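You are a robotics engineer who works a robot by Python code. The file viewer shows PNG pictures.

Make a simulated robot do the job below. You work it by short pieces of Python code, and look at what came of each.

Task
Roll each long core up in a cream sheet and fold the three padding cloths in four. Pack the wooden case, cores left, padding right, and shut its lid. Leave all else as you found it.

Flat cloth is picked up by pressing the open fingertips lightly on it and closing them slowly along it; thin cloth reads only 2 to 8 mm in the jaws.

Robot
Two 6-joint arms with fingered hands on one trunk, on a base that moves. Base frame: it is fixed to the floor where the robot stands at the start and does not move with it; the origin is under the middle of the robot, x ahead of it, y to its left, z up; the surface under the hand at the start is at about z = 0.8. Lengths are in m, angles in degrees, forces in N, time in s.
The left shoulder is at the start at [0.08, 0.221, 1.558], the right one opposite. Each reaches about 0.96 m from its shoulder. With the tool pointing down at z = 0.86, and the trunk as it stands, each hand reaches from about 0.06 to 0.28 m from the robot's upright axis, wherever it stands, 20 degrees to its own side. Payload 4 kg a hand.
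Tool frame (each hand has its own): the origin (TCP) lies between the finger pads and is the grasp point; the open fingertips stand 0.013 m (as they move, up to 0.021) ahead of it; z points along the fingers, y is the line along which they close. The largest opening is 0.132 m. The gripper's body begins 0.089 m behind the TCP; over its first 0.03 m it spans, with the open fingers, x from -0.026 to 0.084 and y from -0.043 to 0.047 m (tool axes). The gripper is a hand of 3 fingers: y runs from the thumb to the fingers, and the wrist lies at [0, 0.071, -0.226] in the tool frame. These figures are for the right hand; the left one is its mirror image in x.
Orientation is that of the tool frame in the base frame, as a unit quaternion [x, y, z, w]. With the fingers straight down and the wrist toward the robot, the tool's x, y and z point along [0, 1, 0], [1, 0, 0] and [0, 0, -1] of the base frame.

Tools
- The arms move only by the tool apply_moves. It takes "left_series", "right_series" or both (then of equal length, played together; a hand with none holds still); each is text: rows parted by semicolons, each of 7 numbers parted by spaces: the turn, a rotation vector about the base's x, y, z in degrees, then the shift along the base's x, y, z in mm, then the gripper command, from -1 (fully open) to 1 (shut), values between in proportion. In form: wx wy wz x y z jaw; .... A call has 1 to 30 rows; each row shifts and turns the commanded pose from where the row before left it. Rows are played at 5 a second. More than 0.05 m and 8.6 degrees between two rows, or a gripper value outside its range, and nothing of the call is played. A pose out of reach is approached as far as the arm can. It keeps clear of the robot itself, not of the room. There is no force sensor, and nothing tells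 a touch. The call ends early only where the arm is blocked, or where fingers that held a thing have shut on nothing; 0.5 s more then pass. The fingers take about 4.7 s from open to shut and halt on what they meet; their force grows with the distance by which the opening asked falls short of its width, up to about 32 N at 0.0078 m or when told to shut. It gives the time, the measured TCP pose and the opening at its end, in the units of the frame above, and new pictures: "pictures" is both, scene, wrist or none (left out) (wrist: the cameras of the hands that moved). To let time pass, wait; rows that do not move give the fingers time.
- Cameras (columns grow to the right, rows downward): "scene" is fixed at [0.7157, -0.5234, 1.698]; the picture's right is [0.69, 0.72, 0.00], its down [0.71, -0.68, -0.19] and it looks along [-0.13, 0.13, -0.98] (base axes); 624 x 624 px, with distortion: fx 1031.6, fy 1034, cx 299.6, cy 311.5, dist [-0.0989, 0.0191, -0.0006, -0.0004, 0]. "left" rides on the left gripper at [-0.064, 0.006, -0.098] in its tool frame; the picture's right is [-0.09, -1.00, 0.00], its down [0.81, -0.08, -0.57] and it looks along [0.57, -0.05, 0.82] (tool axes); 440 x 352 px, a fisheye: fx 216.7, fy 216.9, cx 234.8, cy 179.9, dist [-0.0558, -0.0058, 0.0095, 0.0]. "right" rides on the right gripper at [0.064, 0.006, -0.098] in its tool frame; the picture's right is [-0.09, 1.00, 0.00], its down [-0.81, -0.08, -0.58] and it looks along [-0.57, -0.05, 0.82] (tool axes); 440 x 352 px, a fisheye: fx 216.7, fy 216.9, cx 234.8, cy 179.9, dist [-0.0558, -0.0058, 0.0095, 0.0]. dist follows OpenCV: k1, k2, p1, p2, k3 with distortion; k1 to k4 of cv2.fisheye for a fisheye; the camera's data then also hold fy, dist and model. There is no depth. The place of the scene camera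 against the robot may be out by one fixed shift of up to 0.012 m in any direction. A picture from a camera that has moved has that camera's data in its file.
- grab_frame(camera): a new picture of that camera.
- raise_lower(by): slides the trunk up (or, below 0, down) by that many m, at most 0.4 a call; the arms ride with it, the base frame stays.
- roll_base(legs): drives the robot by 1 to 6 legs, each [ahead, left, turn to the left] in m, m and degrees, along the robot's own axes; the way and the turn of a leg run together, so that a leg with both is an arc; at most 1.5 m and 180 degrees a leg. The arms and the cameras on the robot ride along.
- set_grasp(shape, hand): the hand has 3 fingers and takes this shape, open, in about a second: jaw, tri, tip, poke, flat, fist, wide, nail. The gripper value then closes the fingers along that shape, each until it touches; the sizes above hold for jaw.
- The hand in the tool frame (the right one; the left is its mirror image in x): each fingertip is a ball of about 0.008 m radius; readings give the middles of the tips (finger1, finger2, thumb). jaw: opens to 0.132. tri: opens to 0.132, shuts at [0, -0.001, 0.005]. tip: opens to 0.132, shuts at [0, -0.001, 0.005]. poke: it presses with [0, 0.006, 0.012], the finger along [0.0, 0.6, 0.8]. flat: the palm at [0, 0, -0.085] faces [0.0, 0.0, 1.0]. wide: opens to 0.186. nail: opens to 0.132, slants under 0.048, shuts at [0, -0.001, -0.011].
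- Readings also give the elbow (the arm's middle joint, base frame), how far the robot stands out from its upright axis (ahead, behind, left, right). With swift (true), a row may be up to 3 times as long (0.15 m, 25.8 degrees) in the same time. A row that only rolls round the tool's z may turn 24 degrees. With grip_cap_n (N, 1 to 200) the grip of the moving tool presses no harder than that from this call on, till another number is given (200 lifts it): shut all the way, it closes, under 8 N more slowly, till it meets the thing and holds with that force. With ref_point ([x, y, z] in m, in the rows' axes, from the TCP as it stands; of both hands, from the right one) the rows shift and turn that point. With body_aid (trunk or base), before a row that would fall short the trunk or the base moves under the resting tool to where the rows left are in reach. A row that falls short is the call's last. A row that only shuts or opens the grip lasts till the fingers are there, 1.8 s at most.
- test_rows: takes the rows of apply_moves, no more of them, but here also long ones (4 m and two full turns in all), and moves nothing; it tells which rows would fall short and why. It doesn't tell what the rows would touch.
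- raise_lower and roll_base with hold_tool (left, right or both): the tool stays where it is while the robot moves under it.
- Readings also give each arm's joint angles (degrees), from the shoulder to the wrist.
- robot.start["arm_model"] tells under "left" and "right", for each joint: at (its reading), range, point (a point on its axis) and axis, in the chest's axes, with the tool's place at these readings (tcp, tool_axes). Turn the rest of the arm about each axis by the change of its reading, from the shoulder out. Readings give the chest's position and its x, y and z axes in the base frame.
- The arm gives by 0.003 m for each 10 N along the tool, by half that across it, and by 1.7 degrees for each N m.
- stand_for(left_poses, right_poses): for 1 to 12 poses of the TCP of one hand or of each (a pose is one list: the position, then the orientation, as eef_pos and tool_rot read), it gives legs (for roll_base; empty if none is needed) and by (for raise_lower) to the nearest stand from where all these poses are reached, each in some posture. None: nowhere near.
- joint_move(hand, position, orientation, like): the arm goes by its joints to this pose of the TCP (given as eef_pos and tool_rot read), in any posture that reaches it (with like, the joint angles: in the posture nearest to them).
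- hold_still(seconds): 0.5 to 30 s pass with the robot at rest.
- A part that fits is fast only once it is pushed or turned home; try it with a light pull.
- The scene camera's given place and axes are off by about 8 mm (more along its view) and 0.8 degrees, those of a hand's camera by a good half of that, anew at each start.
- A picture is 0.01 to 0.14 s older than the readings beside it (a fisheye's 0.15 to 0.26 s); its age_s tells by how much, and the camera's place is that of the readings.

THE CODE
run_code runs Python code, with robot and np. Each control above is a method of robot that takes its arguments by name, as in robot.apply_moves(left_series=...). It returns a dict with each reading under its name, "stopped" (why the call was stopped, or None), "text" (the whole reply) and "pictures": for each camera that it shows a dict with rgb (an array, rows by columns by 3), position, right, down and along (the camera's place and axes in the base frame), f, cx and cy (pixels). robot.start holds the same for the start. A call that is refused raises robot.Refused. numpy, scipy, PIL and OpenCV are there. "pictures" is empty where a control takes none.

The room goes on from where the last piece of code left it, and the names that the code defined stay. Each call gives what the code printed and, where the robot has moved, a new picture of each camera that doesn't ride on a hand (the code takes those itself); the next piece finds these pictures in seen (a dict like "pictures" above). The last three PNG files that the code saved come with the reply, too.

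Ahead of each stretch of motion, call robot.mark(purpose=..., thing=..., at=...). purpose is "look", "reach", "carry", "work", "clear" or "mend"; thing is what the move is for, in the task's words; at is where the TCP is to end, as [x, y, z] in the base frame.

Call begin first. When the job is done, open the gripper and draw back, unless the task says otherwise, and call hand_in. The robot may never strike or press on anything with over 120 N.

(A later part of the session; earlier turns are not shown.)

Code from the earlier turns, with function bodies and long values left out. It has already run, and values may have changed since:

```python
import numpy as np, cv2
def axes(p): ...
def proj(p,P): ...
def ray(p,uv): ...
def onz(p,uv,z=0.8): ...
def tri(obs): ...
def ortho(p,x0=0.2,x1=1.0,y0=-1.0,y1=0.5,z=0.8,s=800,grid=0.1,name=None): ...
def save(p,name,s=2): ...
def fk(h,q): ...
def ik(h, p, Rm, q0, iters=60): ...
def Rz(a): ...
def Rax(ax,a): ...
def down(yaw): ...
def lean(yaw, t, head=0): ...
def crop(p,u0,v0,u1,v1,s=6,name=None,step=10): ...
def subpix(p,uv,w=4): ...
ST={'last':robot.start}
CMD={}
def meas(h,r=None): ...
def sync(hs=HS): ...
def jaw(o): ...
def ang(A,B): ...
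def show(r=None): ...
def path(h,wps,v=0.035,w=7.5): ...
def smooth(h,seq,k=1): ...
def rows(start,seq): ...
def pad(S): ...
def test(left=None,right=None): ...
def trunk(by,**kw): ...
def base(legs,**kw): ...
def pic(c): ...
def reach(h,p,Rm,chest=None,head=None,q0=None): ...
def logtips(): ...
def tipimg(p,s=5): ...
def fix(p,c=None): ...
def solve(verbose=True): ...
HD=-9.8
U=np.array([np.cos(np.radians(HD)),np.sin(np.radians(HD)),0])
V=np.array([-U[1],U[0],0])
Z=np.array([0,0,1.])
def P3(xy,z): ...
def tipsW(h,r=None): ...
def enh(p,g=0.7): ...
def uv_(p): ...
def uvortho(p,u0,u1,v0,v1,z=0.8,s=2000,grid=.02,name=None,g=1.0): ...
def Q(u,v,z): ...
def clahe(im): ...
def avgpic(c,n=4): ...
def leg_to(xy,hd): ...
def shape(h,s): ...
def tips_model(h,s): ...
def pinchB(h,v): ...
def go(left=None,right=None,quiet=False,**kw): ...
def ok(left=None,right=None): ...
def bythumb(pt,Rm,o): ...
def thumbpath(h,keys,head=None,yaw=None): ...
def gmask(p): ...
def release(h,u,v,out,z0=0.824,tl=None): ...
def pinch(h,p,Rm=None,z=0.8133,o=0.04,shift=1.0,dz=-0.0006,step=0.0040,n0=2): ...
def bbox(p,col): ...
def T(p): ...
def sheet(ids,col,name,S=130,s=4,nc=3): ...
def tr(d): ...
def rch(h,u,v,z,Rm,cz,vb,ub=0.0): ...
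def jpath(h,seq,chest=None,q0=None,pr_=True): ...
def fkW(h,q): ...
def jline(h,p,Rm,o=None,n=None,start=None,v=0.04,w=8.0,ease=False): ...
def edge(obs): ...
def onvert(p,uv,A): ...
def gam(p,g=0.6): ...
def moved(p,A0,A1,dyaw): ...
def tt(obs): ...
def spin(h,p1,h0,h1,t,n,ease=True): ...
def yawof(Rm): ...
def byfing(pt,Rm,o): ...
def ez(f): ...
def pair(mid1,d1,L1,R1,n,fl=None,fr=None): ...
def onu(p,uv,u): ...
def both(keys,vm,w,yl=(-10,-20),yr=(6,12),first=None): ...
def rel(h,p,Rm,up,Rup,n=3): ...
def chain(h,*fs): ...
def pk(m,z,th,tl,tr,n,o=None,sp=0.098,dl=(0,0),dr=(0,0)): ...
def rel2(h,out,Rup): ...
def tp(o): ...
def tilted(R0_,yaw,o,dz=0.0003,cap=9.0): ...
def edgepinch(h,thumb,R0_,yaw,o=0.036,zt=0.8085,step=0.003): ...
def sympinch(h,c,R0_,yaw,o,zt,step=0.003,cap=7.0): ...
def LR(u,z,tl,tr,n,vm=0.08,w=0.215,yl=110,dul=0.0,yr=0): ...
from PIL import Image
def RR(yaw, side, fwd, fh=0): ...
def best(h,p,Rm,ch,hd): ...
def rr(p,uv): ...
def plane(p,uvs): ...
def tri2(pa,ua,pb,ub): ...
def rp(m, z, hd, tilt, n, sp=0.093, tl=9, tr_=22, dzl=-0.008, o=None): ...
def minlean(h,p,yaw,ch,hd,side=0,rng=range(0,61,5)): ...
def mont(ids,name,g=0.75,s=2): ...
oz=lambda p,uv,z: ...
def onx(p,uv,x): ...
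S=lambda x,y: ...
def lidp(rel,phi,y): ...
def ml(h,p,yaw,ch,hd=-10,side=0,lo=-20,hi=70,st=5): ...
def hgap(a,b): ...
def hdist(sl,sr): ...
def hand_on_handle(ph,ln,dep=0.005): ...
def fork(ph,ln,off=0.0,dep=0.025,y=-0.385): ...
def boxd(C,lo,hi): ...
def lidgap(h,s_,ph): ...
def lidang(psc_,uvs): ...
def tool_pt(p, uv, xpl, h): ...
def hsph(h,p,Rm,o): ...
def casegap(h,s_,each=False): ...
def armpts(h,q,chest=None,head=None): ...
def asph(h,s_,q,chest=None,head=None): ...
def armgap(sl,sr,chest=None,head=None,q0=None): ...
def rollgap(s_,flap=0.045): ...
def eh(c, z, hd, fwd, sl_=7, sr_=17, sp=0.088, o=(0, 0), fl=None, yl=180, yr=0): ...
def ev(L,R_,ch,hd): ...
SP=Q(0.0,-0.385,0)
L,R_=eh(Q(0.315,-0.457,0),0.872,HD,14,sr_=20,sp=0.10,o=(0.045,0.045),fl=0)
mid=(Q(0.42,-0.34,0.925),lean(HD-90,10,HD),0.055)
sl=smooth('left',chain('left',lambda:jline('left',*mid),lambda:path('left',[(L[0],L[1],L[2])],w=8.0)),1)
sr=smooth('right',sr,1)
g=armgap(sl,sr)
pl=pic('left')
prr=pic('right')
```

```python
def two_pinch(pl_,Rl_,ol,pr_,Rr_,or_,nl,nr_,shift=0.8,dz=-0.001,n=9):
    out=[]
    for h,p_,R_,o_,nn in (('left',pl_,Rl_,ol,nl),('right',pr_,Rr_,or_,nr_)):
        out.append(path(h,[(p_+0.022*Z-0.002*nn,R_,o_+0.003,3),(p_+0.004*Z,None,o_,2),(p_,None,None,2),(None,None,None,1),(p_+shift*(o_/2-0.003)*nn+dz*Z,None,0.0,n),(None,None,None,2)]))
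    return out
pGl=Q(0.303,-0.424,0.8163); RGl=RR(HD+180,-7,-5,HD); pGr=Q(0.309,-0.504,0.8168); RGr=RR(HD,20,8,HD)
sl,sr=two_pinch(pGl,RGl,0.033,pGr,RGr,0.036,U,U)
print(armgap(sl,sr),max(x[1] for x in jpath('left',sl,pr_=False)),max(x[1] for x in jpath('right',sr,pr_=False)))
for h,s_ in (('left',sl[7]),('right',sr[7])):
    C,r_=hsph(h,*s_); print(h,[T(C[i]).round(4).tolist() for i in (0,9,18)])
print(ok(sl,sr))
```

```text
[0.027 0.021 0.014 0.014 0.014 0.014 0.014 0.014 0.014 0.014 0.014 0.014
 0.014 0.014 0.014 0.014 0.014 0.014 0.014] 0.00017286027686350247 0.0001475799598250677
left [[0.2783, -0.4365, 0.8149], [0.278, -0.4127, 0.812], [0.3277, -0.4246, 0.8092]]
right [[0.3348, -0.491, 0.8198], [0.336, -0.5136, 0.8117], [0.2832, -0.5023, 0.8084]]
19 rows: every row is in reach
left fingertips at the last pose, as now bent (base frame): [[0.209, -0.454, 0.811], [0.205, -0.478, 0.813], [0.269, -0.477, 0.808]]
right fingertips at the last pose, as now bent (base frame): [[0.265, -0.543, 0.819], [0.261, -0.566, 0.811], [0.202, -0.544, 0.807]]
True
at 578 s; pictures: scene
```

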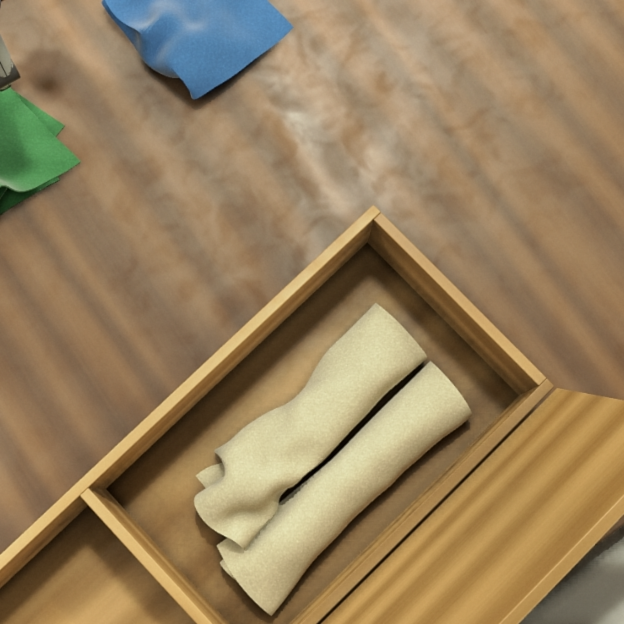

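```python
RGl=RR(HD+180,-7,5,HD)
sl,sr=two_pinch(pGl,RGl,0.033,pGr,RGr,0.036,U,U)
g=armgap(sl,sr); e=max(x[1] for x in jpath('left',sl,pr_=False)+jpath('right',sr,pr_=False)); print(g.min(),e)
for h,s_ in (('left',sl[7]),('right',sr[7])):
    C,r_=hsph(h,*s_); print(h,[T(C[i]).round(4).tolist() for i in (0,9,18)])
if g.min()>0.008 and e<1e-3 and ok(sl,sr):
    r=go(sl,sr,grip_cap_n=200)
    print(ST['last']['left_fingertips'],ST['last']['right_fingertips'])
    pl=pic('left'); prr=pic('right')
    Image.fromarray(np.hstack([gam(pl,0.7)['rgb'],gam(prr,0.7)['rgb']])).resize((1760,704)).save('b.png')
```

```text
0.013 0.00019206861329937466
left [[0.2789, -0.4365, 0.8107], [0.2792, -0.4127, 0.8078], [0.3286, -0.4246, 0.8136]]
right [[0.3348, -0.491, 0.8198], [0.336, -0.5136, 0.8117], [0.2832, -0.5023, 0.8084]]
19 rows: every row is in reach
left fingertips at the last pose, as now bent (base frame): [[0.21, -0.454, 0.806], [0.206, -0.478, 0.808], [0.27, -0.477, 0.814]]
right fingertips at the last pose, as now bent (base frame): [[0.265, -0.543, 0.819], [0.261, -0.566, 0.811], [0.202, -0.544, 0.807]]
t 582.1 stopped None base [-0.0633, -0.3817, -9.8] chest z 1.5282
left [ 0.2377 -0.471   0.816 ] err mm [0.6 0.2 0.7] ang 0.2 open 0.0107 q [-59, -14, 0, 90, -44, -53, -98]
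right [ 0.2307 -0.5507  0.8166] err mm [0.2 0.6 0.8] ang 0.3 open 0.0142 q [-6, -13, 0, 89, 19, -107, -2]
[[-0.0123, 0.0067, 0.0018], [0.0117, 0.0083, 0.0029], [-0.0005, -0.0063, 0.0004]] [[0.012, 0.0091, 0.0023], [-0.0119, 0.0068, 0.0008], [0.0002, -0.0085, 0.0001]]
at 582 s; pictures: scene, b.png
```

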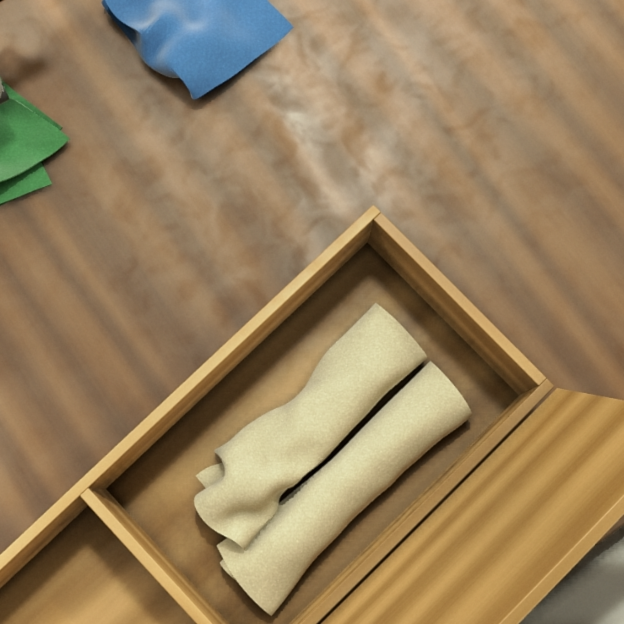

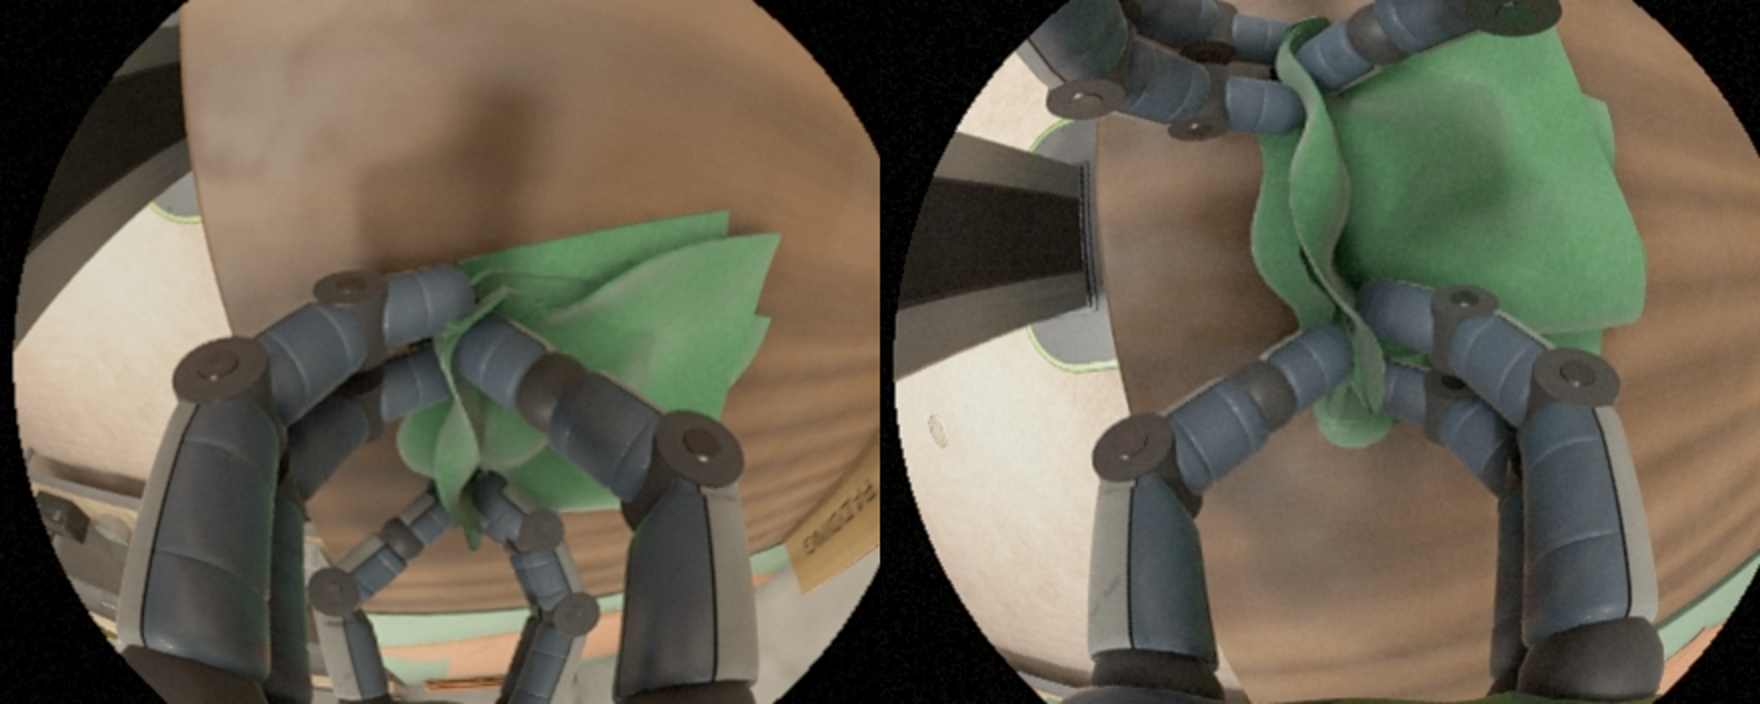

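```python
_=crop(gam(pl,0.6),170,90,330,260,s=6,name='c.png')
pl0,pr0=CMD['left'][0],CMD['right'][0]
sl=path('left',[(pl0+0.008*Z,None,None,2),(pl0+0.03*Z+0.004*U,RR(HD+180,-7,9,HD),None,3)]); sr=path('right',[(pr0+0.008*Z,None,None,2),(pr0+0.03*Z+0.004*U,RR(HD,20,11,HD),None,3)])
if ok(sl,sr):
    robot.mark(purpose='carry',thing='green padding cloth',at=[0.65,-0.735,0.86])
    r=go(sl,sr)
    pl=pic('left'); prr=pic('right')
    Image.fromarray(np.hstack([gam(pl,0.7)['rgb'],gam(prr,0.7)['rgb']])).resize((1760,704)).save('b.png')
```

```text
5 rows: every row is in reach
left fingertips at the last pose, as now bent (base frame): [[0.238, -0.459, 0.84], [0.233, -0.482, 0.842], [0.248, -0.472, 0.846]]
right fingertips at the last pose, as now bent (base frame): [[0.247, -0.541, 0.848], [0.242, -0.564, 0.842], [0.228, -0.55, 0.844]]
t 583.7 stopped None base [-0.0633, -0.3818, -9.8] chest z 1.5282
left [ 0.2426 -0.4716  0.8454] err mm [1.6 0.3 0.1] ang 0.3 open 0.0072 q [-61, -16, 0, 95, -48, -56, -98]
right [ 0.2352 -0.5515  0.8455] err mm [ 0.7  0.5 -0.3] ang 0.3 open 0.0136 q [-6, -15, 0, 96, 20, -110, -1]
at 584 s; pictures: scene, c.png, b.png
```

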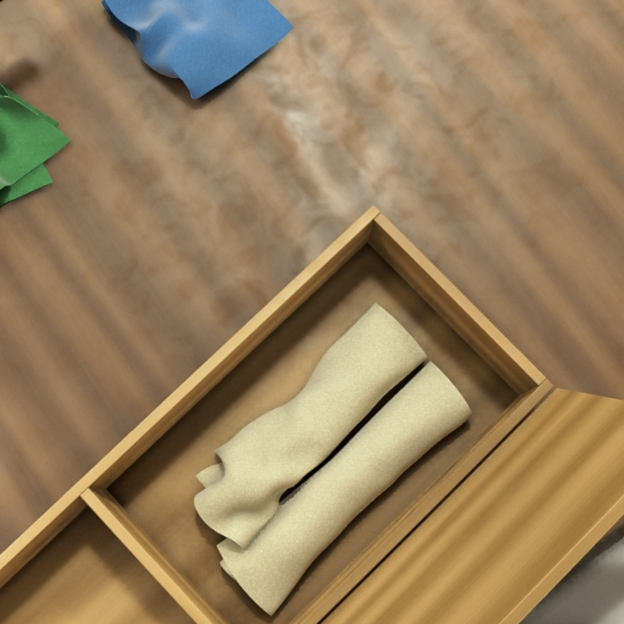

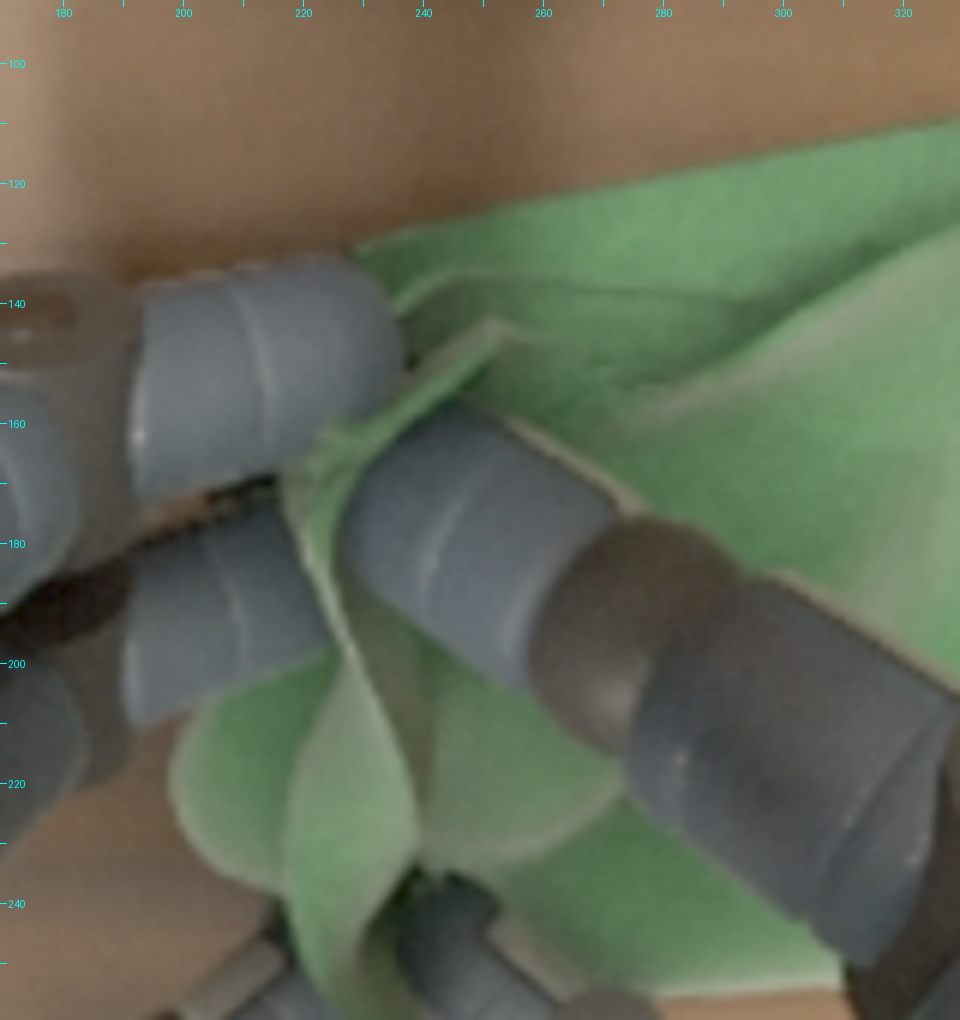

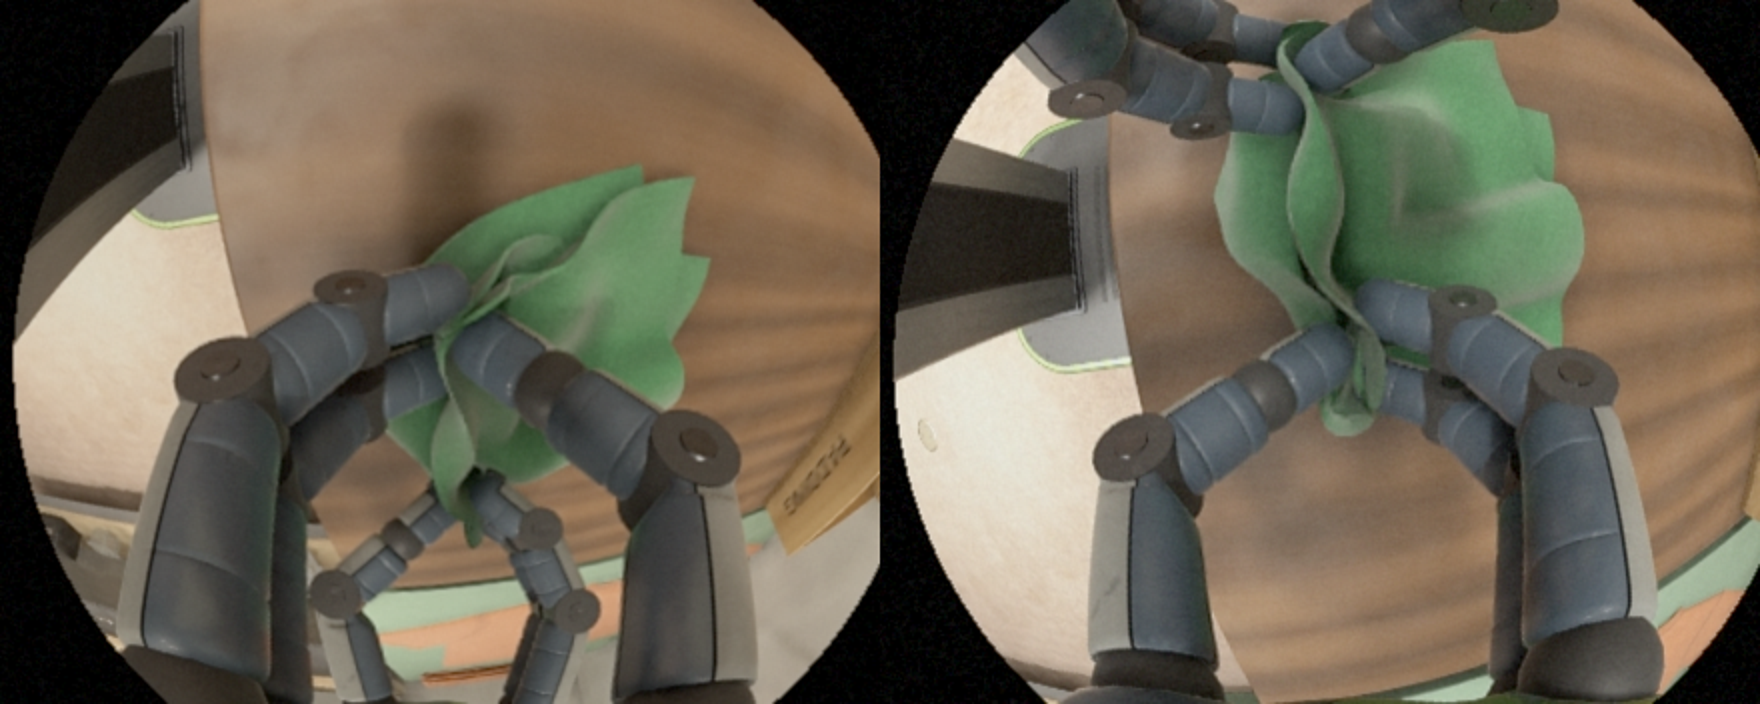

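```python
_=uvortho(gam(pl,0.7),0.26,0.44,-0.55,-0.35,z=0.806,s=4400,name='c.png')
_=uvortho(gam(prr,0.7),0.26,0.44,-0.55,-0.35,z=0.806,s=4400,name='d.png')
_=crop(gam(pl,0.6),170,70,370,260,s=5,name='a.png')
print(T(np.array(ST['last']['left_eef_pos'])),T(np.array(ST['last']['right_eef_pos'])),T(fix(pl)['position']),T(fix(prr)['position']))
print(tri2(pl,(193,211),prr,(167.5,100)), T(tri2(pl,(193,211),prr,(167.5,100))[0]))
```

```text
[ 0.31933076 -0.42342554  0.8454    ] [ 0.32563848 -0.50341918  0.8455    ] [ 0.30121208 -0.35306497  0.92693183] [ 0.3108652  -0.47632445  0.95488017]
(array([ 0.21339046, -0.50247691,  0.8390227 ]), np.float64(0.0029886072862394743)) [ 0.29580299 -0.45882363  0.8390227 ]
at 584 s; pictures: c.png, d.png, a.png
```

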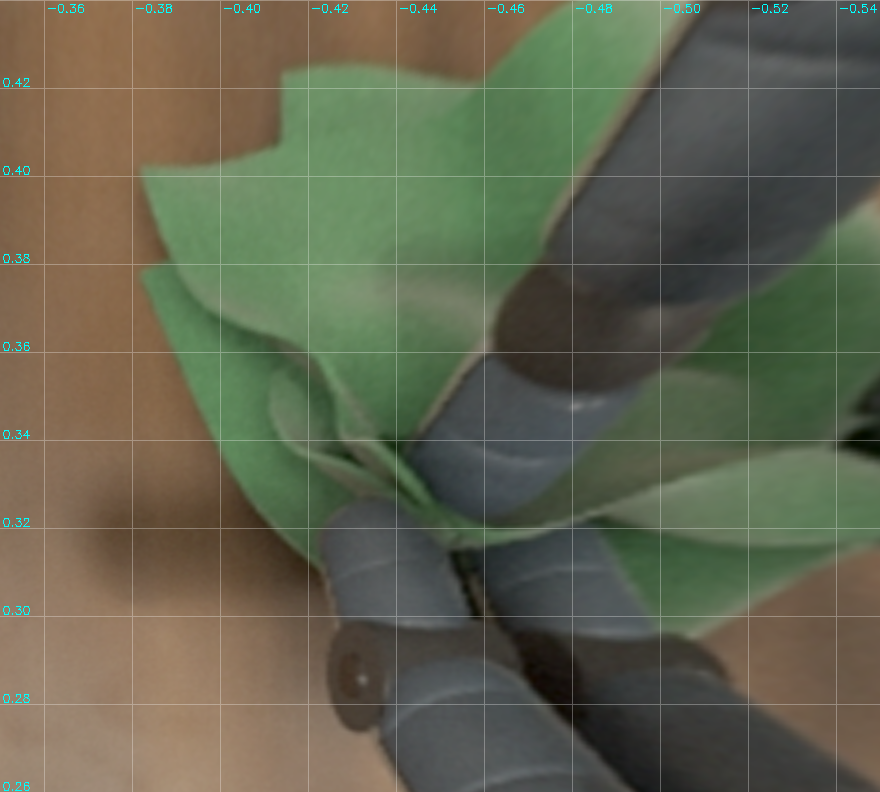

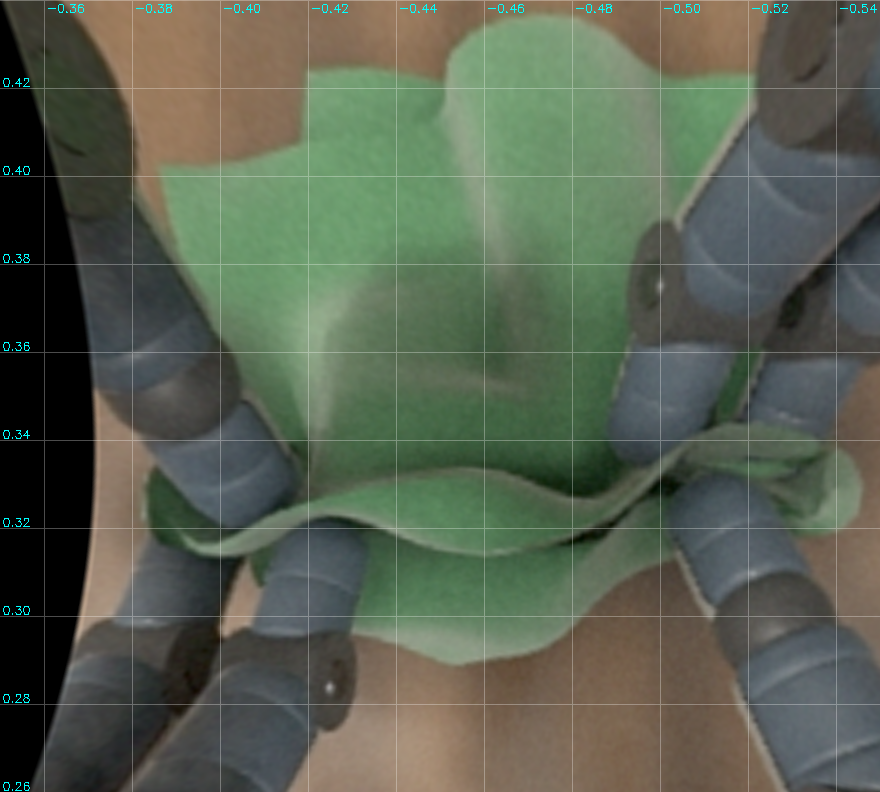

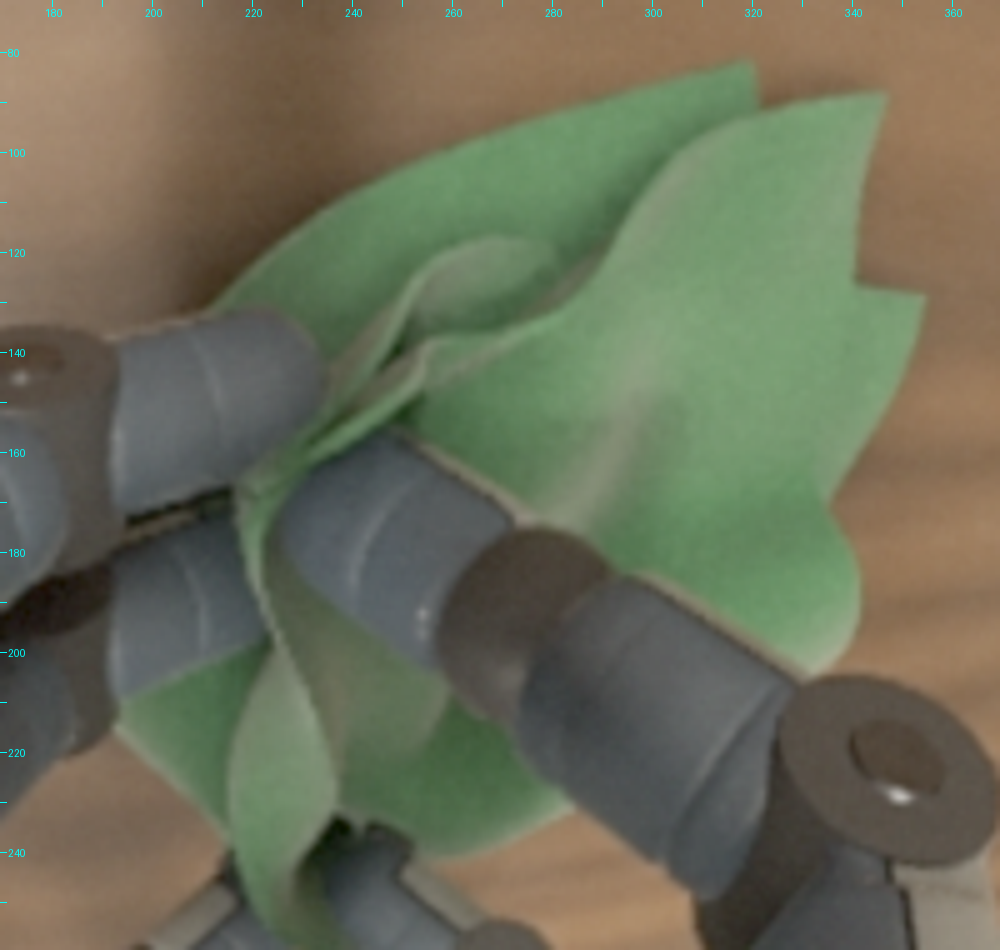

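```python
def bynear(h,u_,v_,z_,fwd,side,o,hd=HD,yaw=None):
    yaw=(180 if h=='left' else 0) if yaw is None else yaw
    Rm=RR(hd+yaw,side,fwd,hd); sg=1 if abs(yaw)>90 else -1
    return Q(u_,v_,z_)-Rm@np.array([0,sg*(o/2+0.008),0.005]),Rm,o
keys=[(0.311,0.842,9,0.006,1),(0.279,0.836,12,0.040,7),(0.276,0.8108,32,0.046,4),(0.296,0.8108,38,0.030,4),(0.310,0.8112,40,0.012,4),(0.312,0.8135,40,0.0,3),(0.312,0.8135,40,0.0,2)]
sl=path('left',[(*bynear('left',u_,-0.424,z_,f,-6,o),n) for u_,z_,f,o,n in keys])
_=jpath('left',sl[::3]); print(armgap(sl,None))
for s_ in sl[::3]:
    C,r_=hsph('left',*s_); print([T(C[i]).round(3).tolist() for i in (9,18)],round((C[:,2]-r_).min(),4))
print(ok(sl,None))
```

```text
[ 0.321 -0.423  0.849] [-60, -15, 0, 95, -47, -56, -100] 0.000
[ 0.314 -0.423  0.848] [-62, -15, 0, 95, -49, -57, -97] 0.000
[ 0.308 -0.423  0.847] [-64, -16, 0, 95, -52, -58, -94] 0.000
[ 0.303 -0.423  0.839] [-73, -17, 0, 89, -67, -63, -78] 0.000
[ 0.303 -0.423  0.831] [-80, -15, 0, 80, -80, -70, -64] 0.000
[ 0.311 -0.423  0.829] [-81, -13, 0, 75, -85, -72, -60] 0.000
[ 0.316 -0.423  0.825] [-81, -12, 0, 73, -87, -73, -58] 0.000
[ 0.316 -0.423  0.823] [-81, -12, 0, 72, -88, -73, -57] 0.000
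[ 0.315 -0.423  0.822] [-81, -12, 0, 72, -88, -73, -57] 0.000
[0.012 0.012 0.012 0.012 0.012 0.013 0.013 0.014 0.018 0.024 0.031 0.04
 0.041 0.041 0.042 0.043 0.043 0.043 0.044 0.044 0.045 0.046 0.047 0.047
 0.047]
[[0.311, -0.412, 0.841], [0.333, -0.424, 0.846]] 0.8328
[[0.297, -0.412, 0.838], [0.334, -0.424, 0.846]] 0.8304
[[0.284, -0.412, 0.836], [0.334, -0.424, 0.847]] 0.8277
[[0.277, -0.412, 0.822], [0.332, -0.424, 0.846]] 0.8142
[[0.282, -0.412, 0.81], [0.33, -0.424, 0.843]] 0.8016
[[0.297, -0.412, 0.81], [0.333, -0.424, 0.84]] 0.8018
[[0.307, -0.412, 0.81], [0.332, -0.424, 0.832]] 0.8021
[[0.312, -0.412, 0.812], [0.327, -0.424, 0.826]] 0.8038
[[0.313, -0.412, 0.813], [0.325, -0.424, 0.824]] 0.8045
25 rows: every row is in reach
left fingertips at the last pose, as now bent (base frame): [[0.239, -0.459, 0.814], [0.233, -0.482, 0.814], [0.245, -0.472, 0.825]]
True
at 584 s; pictures: scene
```

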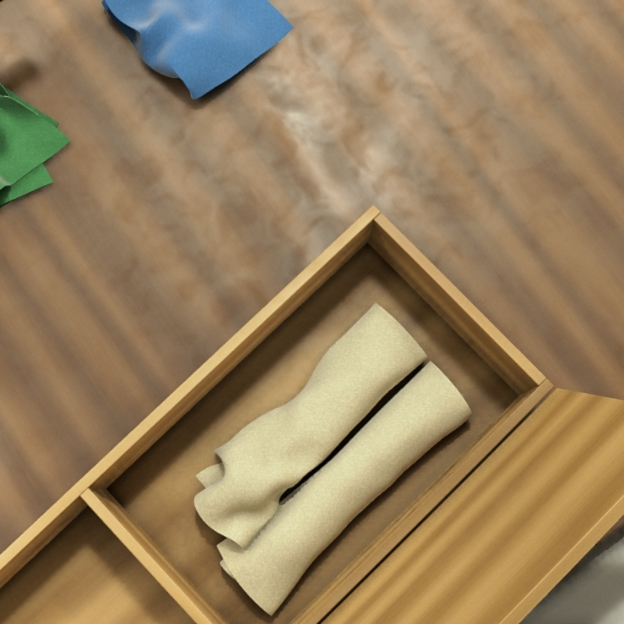

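```python
robot.mark(purpose='mend',thing='green padding cloth',at=sl[-1][0].tolist())
r=go(sl[:12],None); SL=sl[12:]
pl=pic('left'); prr=pic('right')
Image.fromarray(np.hstack([gam(pl,0.7)['rgb'],gam(prr,0.7)['rgb']])).resize((1760,704)).save('b.png')
_=crop(gam(pl,0.6),150,40,370,260,s=4,name='a.png')
```

```text
t 586.8 stopped None base [-0.0633, -0.3818, -9.8] chest z 1.5282
left [ 0.2245 -0.4673  0.8306] err mm [ 1.3  1.  -0.8] ang 0.4 open 0.0449 q [-81, -15, 0, 82, -79, -71, -65]
right [ 0.2358 -0.5516  0.8451] err mm [ 1.3  0.4 -0.7] ang 0.3 open 0.0126 q [-6, -15, 0, 96, 20, -110, -1]
at 587 s; pictures: scene, b.png, a.png
```

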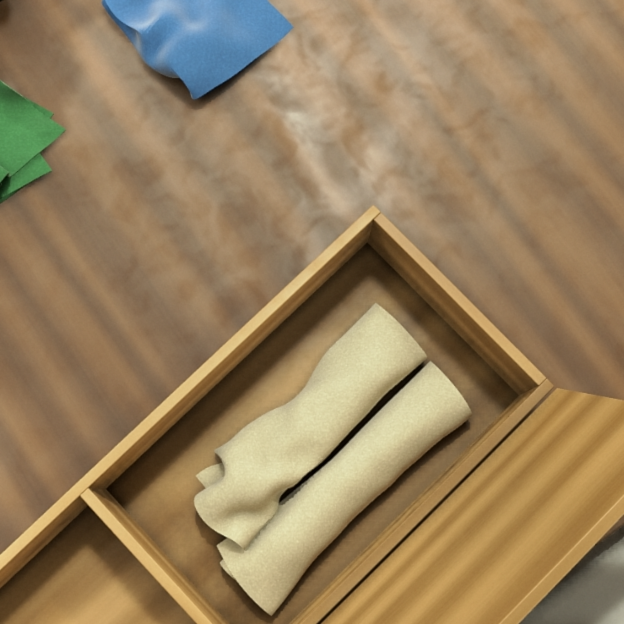

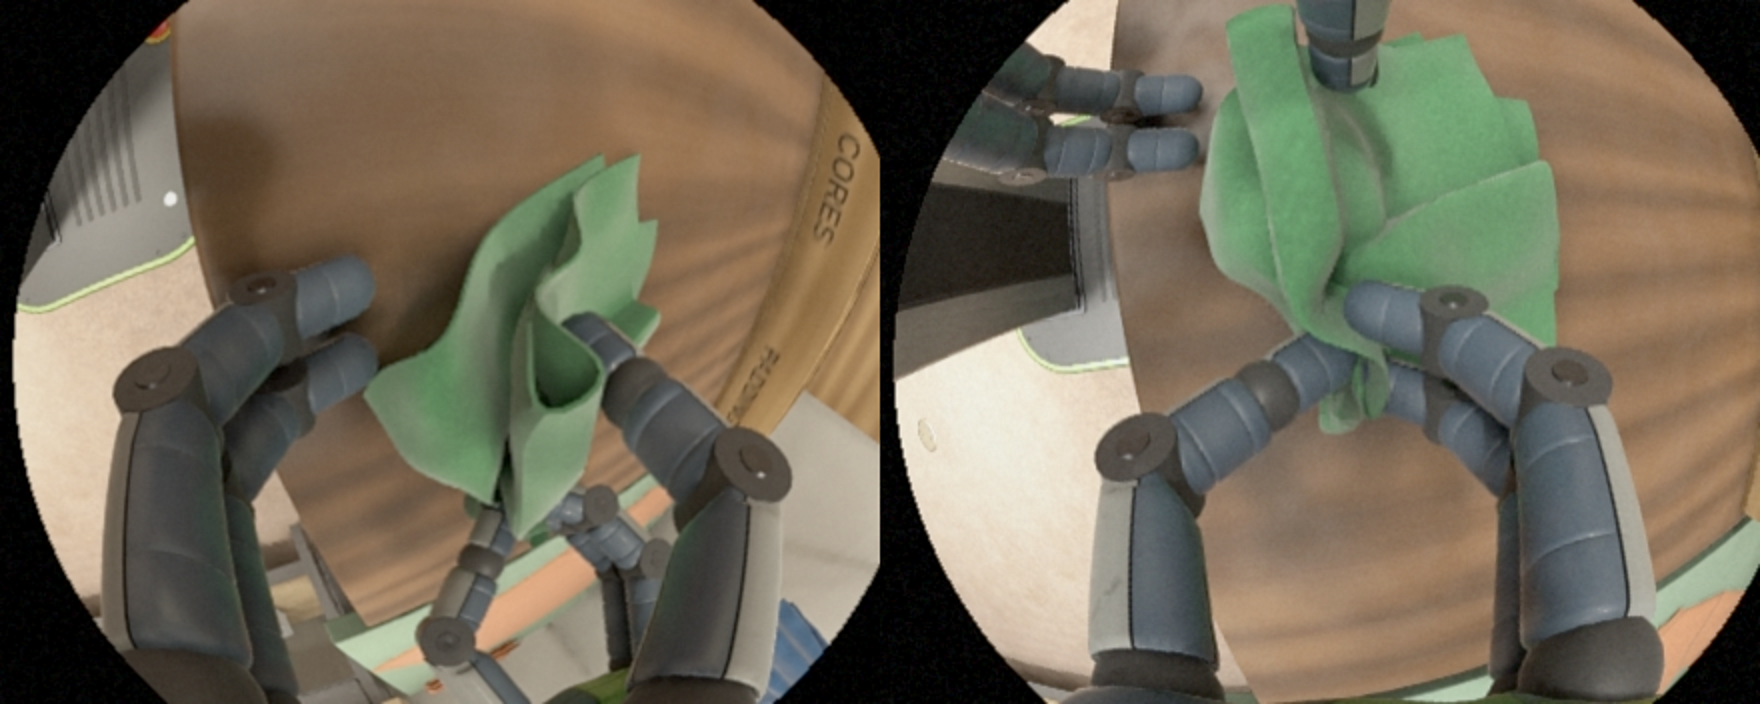

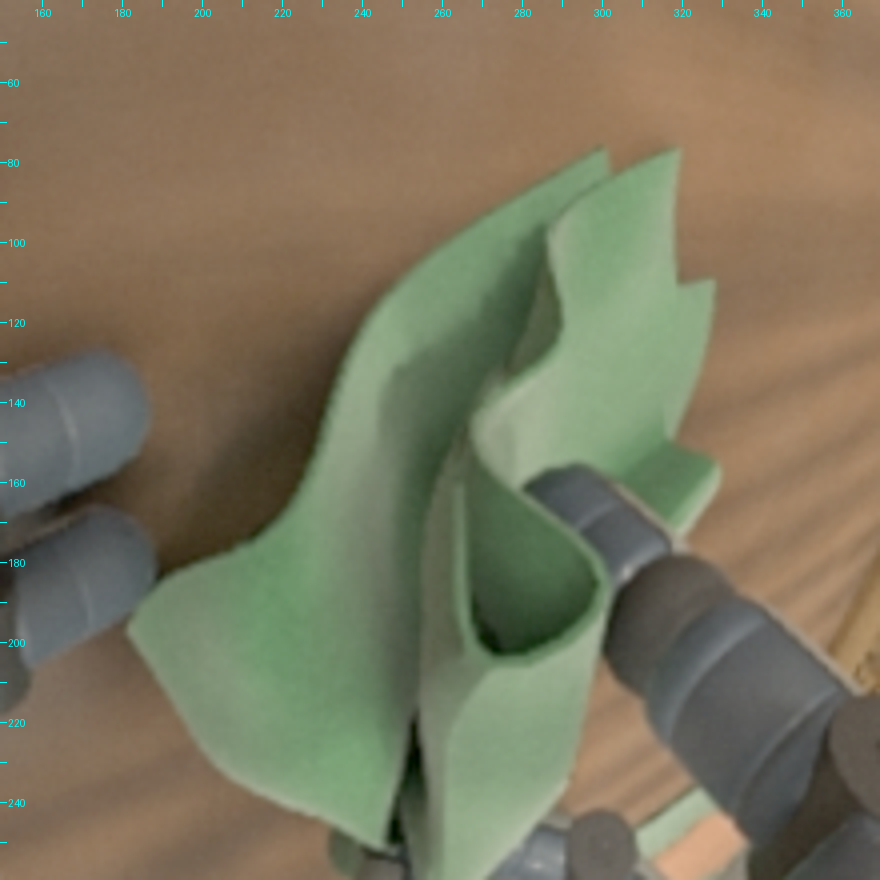

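```python
_=crop(gam(prr,0.6),140,0,350,220,s=5,name='c.png')
def epi(pa,ua,pb,zs):
    return [(z_,np.ravel(proj(pb,oz(pa,ua,z_))).round(0).tolist(),T(oz(pa,ua,z_))[:2].round(3).tolist()) for z_ in zs]
for nm,uv in (('bot end',(181.5,197)),('bot edge1',(212,175)),('bot edge2',(230,150)),('bot edge3',(242,118)),('top loop',(283,205)),('top neck',(267,150))):
    print(nm,epi(pl,uv,prr,(0.81,0.82,0.83,0.84,0.85,0.86,0.87)))
```

```text
bot end [(0.81, [148.0, 94.0], [0.275, -0.448]), (0.82, [139.0, 78.0], [0.272, -0.438]), (0.83, [130.0, 61.0], [0.269, -0.427]), (0.84, [122.0, 43.0], [0.266, -0.417]), (0.85, [113.0, 25.0], [0.263, -0.406]), (0.86, [105.0, 6.0], [0.26, -0.396]), (0.87, [96.0, -13.0], [0.257, -0.385])]
bot edge1 [(0.81, [177.0, 75.0], [0.297, -0.438]), (0.82, [167.0, 60.0], [0.292, -0.429]), (0.83, [156.0, 45.0], [0.286, -0.419]), (0.84, [145.0, 28.0], [0.281, -0.41]), (0.85, [134.0, 12.0], [0.276, -0.4]), (0.86, [122.0, -5.0], [0.27, -0.391]), (0.87, [110.0, -22.0], [0.265, -0.382])]
bot edge2 [(0.81, [193.0, 53.0], [0.309, -0.422]), (0.82, [182.0, 40.0], [0.303, -0.414]), (0.83, [171.0, 26.0], [0.296, -0.407]), (0.84, [159.0, 12.0], [0.289, -0.399]), (0.85, [146.0, -2.0], [0.283, -0.391]), (0.86, [133.0, -16.0], [0.276, -0.383]), (0.87, [119.0, -30.0], [0.27, -0.376])]
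bot edge3 [(0.81, [200.0, 28.0], [0.315, -0.401]), (0.82, [190.0, 18.0], [0.308, -0.396]), (0.83, [178.0, 7.0], [0.301, -0.39]), (0.84, [166.0, -5.0], [0.294, -0.385]), (0.85, [153.0, -16.0], [0.286, -0.379]), (0.86, [139.0, -27.0], [0.279, -0.374]), (0.87, [124.0, -39.0], [0.272, -0.368])]
top loop [(0.81, [300.0, 161.0], [0.382, -0.509]), (0.82, [287.0, 142.0], [0.367, -0.492]), (0.83, [270.0, 118.0], [0.353, -0.475]), (0.84, [249.0, 89.0], [0.339, -0.458]), (0.85, [223.0, 58.0], [0.325, -0.441]), (0.86, [193.0, 25.0], [0.31, -0.424]), (0.87, [162.0, -5.0], [0.296, -0.407])]
top neck [(0.81, [239.0, 60.0], [0.341, -0.43]), (0.82, [225.0, 45.0], [0.331, -0.422]), (0.83, [210.0, 30.0], [0.321, -0.413]), (0.84, [194.0, 14.0], [0.311, -0.404]), (0.85, [176.0, -2.0], [0.301, -0.396]), (0.86, [157.0, -18.0], [0.291, -0.387]), (0.87, [138.0, -33.0], [0.281, -0.379])]
at 587 s; pictures: c.png
```

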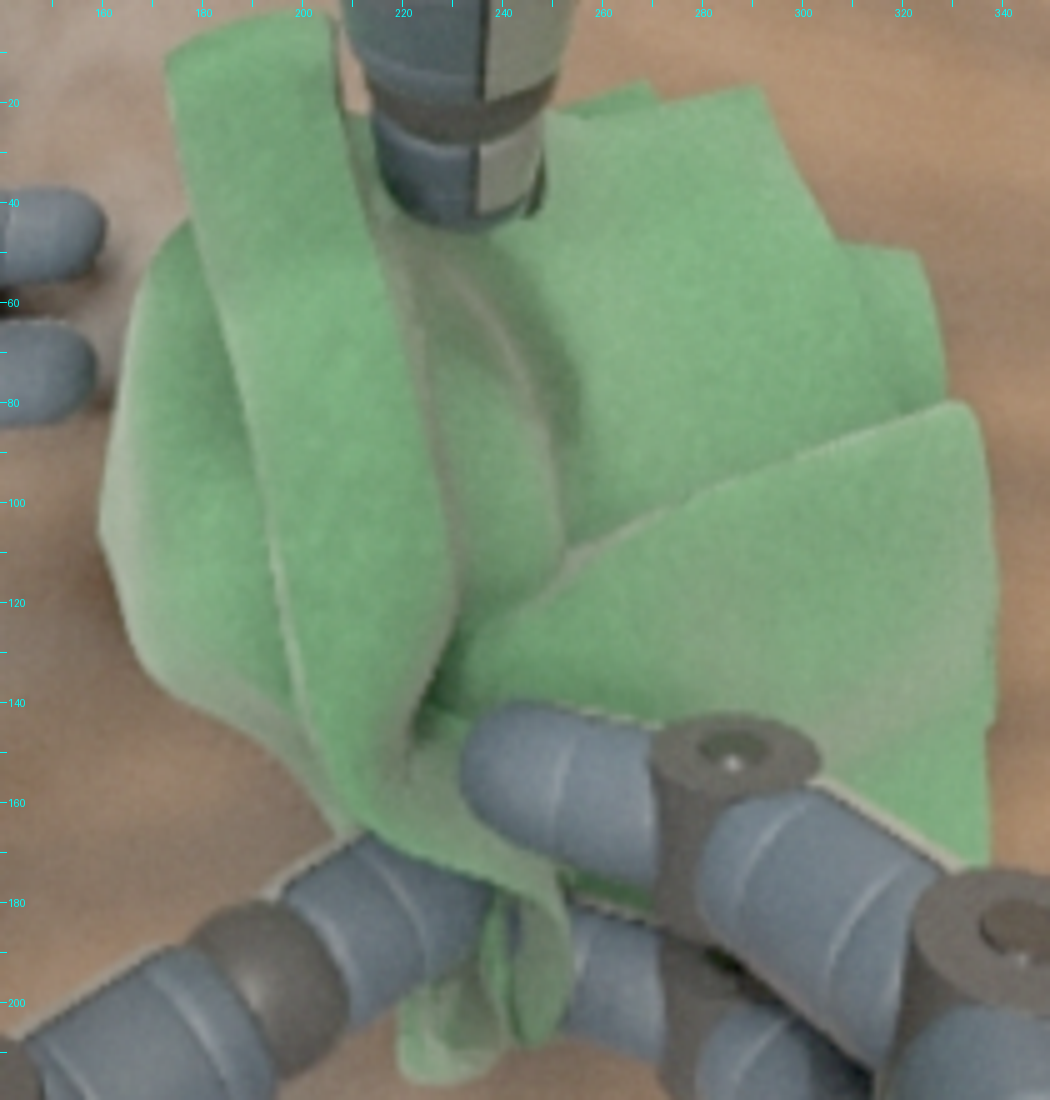

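```python
import linecache
ks=[k for k in linecache.cache if not k.startswith('/')]
print(len(ks),ks[:5],ks[-5:]); print(pair.__code__.co_filename,path.__code__.co_filename,eh.__code__.co_filename)
```

```text
257 ['code0', 'code1', 'code2', 'code3', 'code4'] ['code252', 'code253', 'code254', 'code255', 'code256']
code128 <string> code246
at 587 s; pictures: none, as the robot has not moved
```

```python
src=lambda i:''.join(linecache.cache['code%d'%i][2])
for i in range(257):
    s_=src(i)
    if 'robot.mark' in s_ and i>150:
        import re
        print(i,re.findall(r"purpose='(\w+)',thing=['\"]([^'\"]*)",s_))
```

```text
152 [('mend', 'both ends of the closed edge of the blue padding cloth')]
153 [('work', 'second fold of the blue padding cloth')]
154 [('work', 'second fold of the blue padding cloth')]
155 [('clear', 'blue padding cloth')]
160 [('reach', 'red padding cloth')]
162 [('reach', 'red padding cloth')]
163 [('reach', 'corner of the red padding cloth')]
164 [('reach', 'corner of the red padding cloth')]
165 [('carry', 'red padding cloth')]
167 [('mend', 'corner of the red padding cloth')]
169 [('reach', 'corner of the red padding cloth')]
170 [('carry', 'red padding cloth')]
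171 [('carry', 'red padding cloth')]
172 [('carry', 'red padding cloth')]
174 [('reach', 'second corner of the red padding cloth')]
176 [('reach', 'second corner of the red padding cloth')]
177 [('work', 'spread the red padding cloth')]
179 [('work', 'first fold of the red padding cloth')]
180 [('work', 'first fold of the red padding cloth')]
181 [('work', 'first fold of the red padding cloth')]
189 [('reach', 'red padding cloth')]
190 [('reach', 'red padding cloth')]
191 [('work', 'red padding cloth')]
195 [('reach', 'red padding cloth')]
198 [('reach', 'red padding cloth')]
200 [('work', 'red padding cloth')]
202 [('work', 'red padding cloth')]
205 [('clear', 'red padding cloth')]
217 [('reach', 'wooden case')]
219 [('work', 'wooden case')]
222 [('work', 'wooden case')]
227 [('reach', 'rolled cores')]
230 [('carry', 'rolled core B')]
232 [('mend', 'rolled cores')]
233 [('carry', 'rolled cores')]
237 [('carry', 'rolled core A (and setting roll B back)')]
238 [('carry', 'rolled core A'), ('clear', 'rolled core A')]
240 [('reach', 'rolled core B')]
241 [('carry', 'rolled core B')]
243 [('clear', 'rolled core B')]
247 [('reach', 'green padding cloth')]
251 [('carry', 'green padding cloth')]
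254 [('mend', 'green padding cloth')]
at 587 s; pictures: none, as the robot has not moved
```

```python
CMD['right'][2]=0.004
pr0,Rr0,_=CMD['right']; pl0,Rl0,_=CMD['left']
sl=smooth('left',path('left',[(pl0+0.05*V+0.012*Z,None,0.05,3),(Q(0.32,-0.28,0.90),RR(HD+190,-4,22,HD),0.045,5),(Q(0.37,-0.215,0.925),lean(HD-150,10,HD-40),0.038,7)]),1)
Rt=lean(HD-108,2,HD+20)
sr=path('right',[(pr0-0.014*Z-0.012*U,None,0.004,2),(None,None,0.046,6),(pr0+0.045*Z-0.012*U,RR(HD-5,12,14,HD),0.05,3)])
sr+=[x for x in jline('right',Q(0.385,-0.405,0.875),Rt,0.038,start=sr[-1])]
_=jpath('right',sr[8::3]); print(armgap(sl,sr))
if ok(sl,sr):
    robot.mark(purpose='mend',thing='green padding cloth (fold it afresh)',at=Q(0.39,-0.395,0.815).tolist())
    r=go(sl,sr)
    pl=pic('left'); prr=pic('right')
    Image.fromarray(np.hstack([gam(pl,0.7)['rgb'],gam(prr,0.7)['rgb']])).resize((1760,704)).save('b.png')
    _=uvortho(gam(prr,0.7),0.26,0.48,-0.57,-0.33,z=0.806,s=3600,name='c.png')
```

```text
[ 0.313 -0.504  0.851] [-7, -17, 0, 99, 19, -109, 3] 0.000
[ 0.327 -0.504  0.888] [-12, -19, 0, 108, 20, -109, 21] 0.000
[ 0.358 -0.502  0.881] [-15, -17, 0, 106, 23, -98, 43] 0.000
[ 0.377 -0.492  0.877] [-18, -15, 0, 104, 25, -88, 65] 0.000
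[ 0.384 -0.471  0.874] [-21, -14, 0, 101, 28, -77, 87] 0.000
[ 0.385 -0.436  0.873] [-24, -12, 0, 99, 31, -67, 109] 0.000
[0.046 0.056 0.071 0.085 0.102 0.121 0.138 0.149 0.153 0.155 0.159 0.16
 0.163 0.166 0.172 0.172 0.174 0.177 0.173 0.165 0.155 0.145 0.135 0.126
 0.117 0.108]
26 rows: every row is in reach
left fingertips at the last pose, as now bent (base frame): [[0.297, -0.275, 0.916], [0.305, -0.297, 0.92], [0.359, -0.264, 0.922]]
right fingertips at the last pose, as now bent (base frame): [[0.32, -0.475, 0.873], [0.298, -0.465, 0.873], [0.315, -0.458, 0.875]]
t 592.7 stopped None base [-0.0633, -0.3818, -9.8] chest z 1.5282
left [ 0.3298 -0.2739  0.9245] err mm [ 1.8  0.9 -0.5] ang 0.4 open 0.0383 q [-16, -27, 0, 118, -30, -56, -121]
right [ 0.3123 -0.4639  0.8745] err mm [ 1.9  0.7 -0.5] ang 0.2 open 0.0382 q [-26, -11, 0, 98, 32, -59, 124]
at 593 s; pictures: scene, b.png, c.png
```

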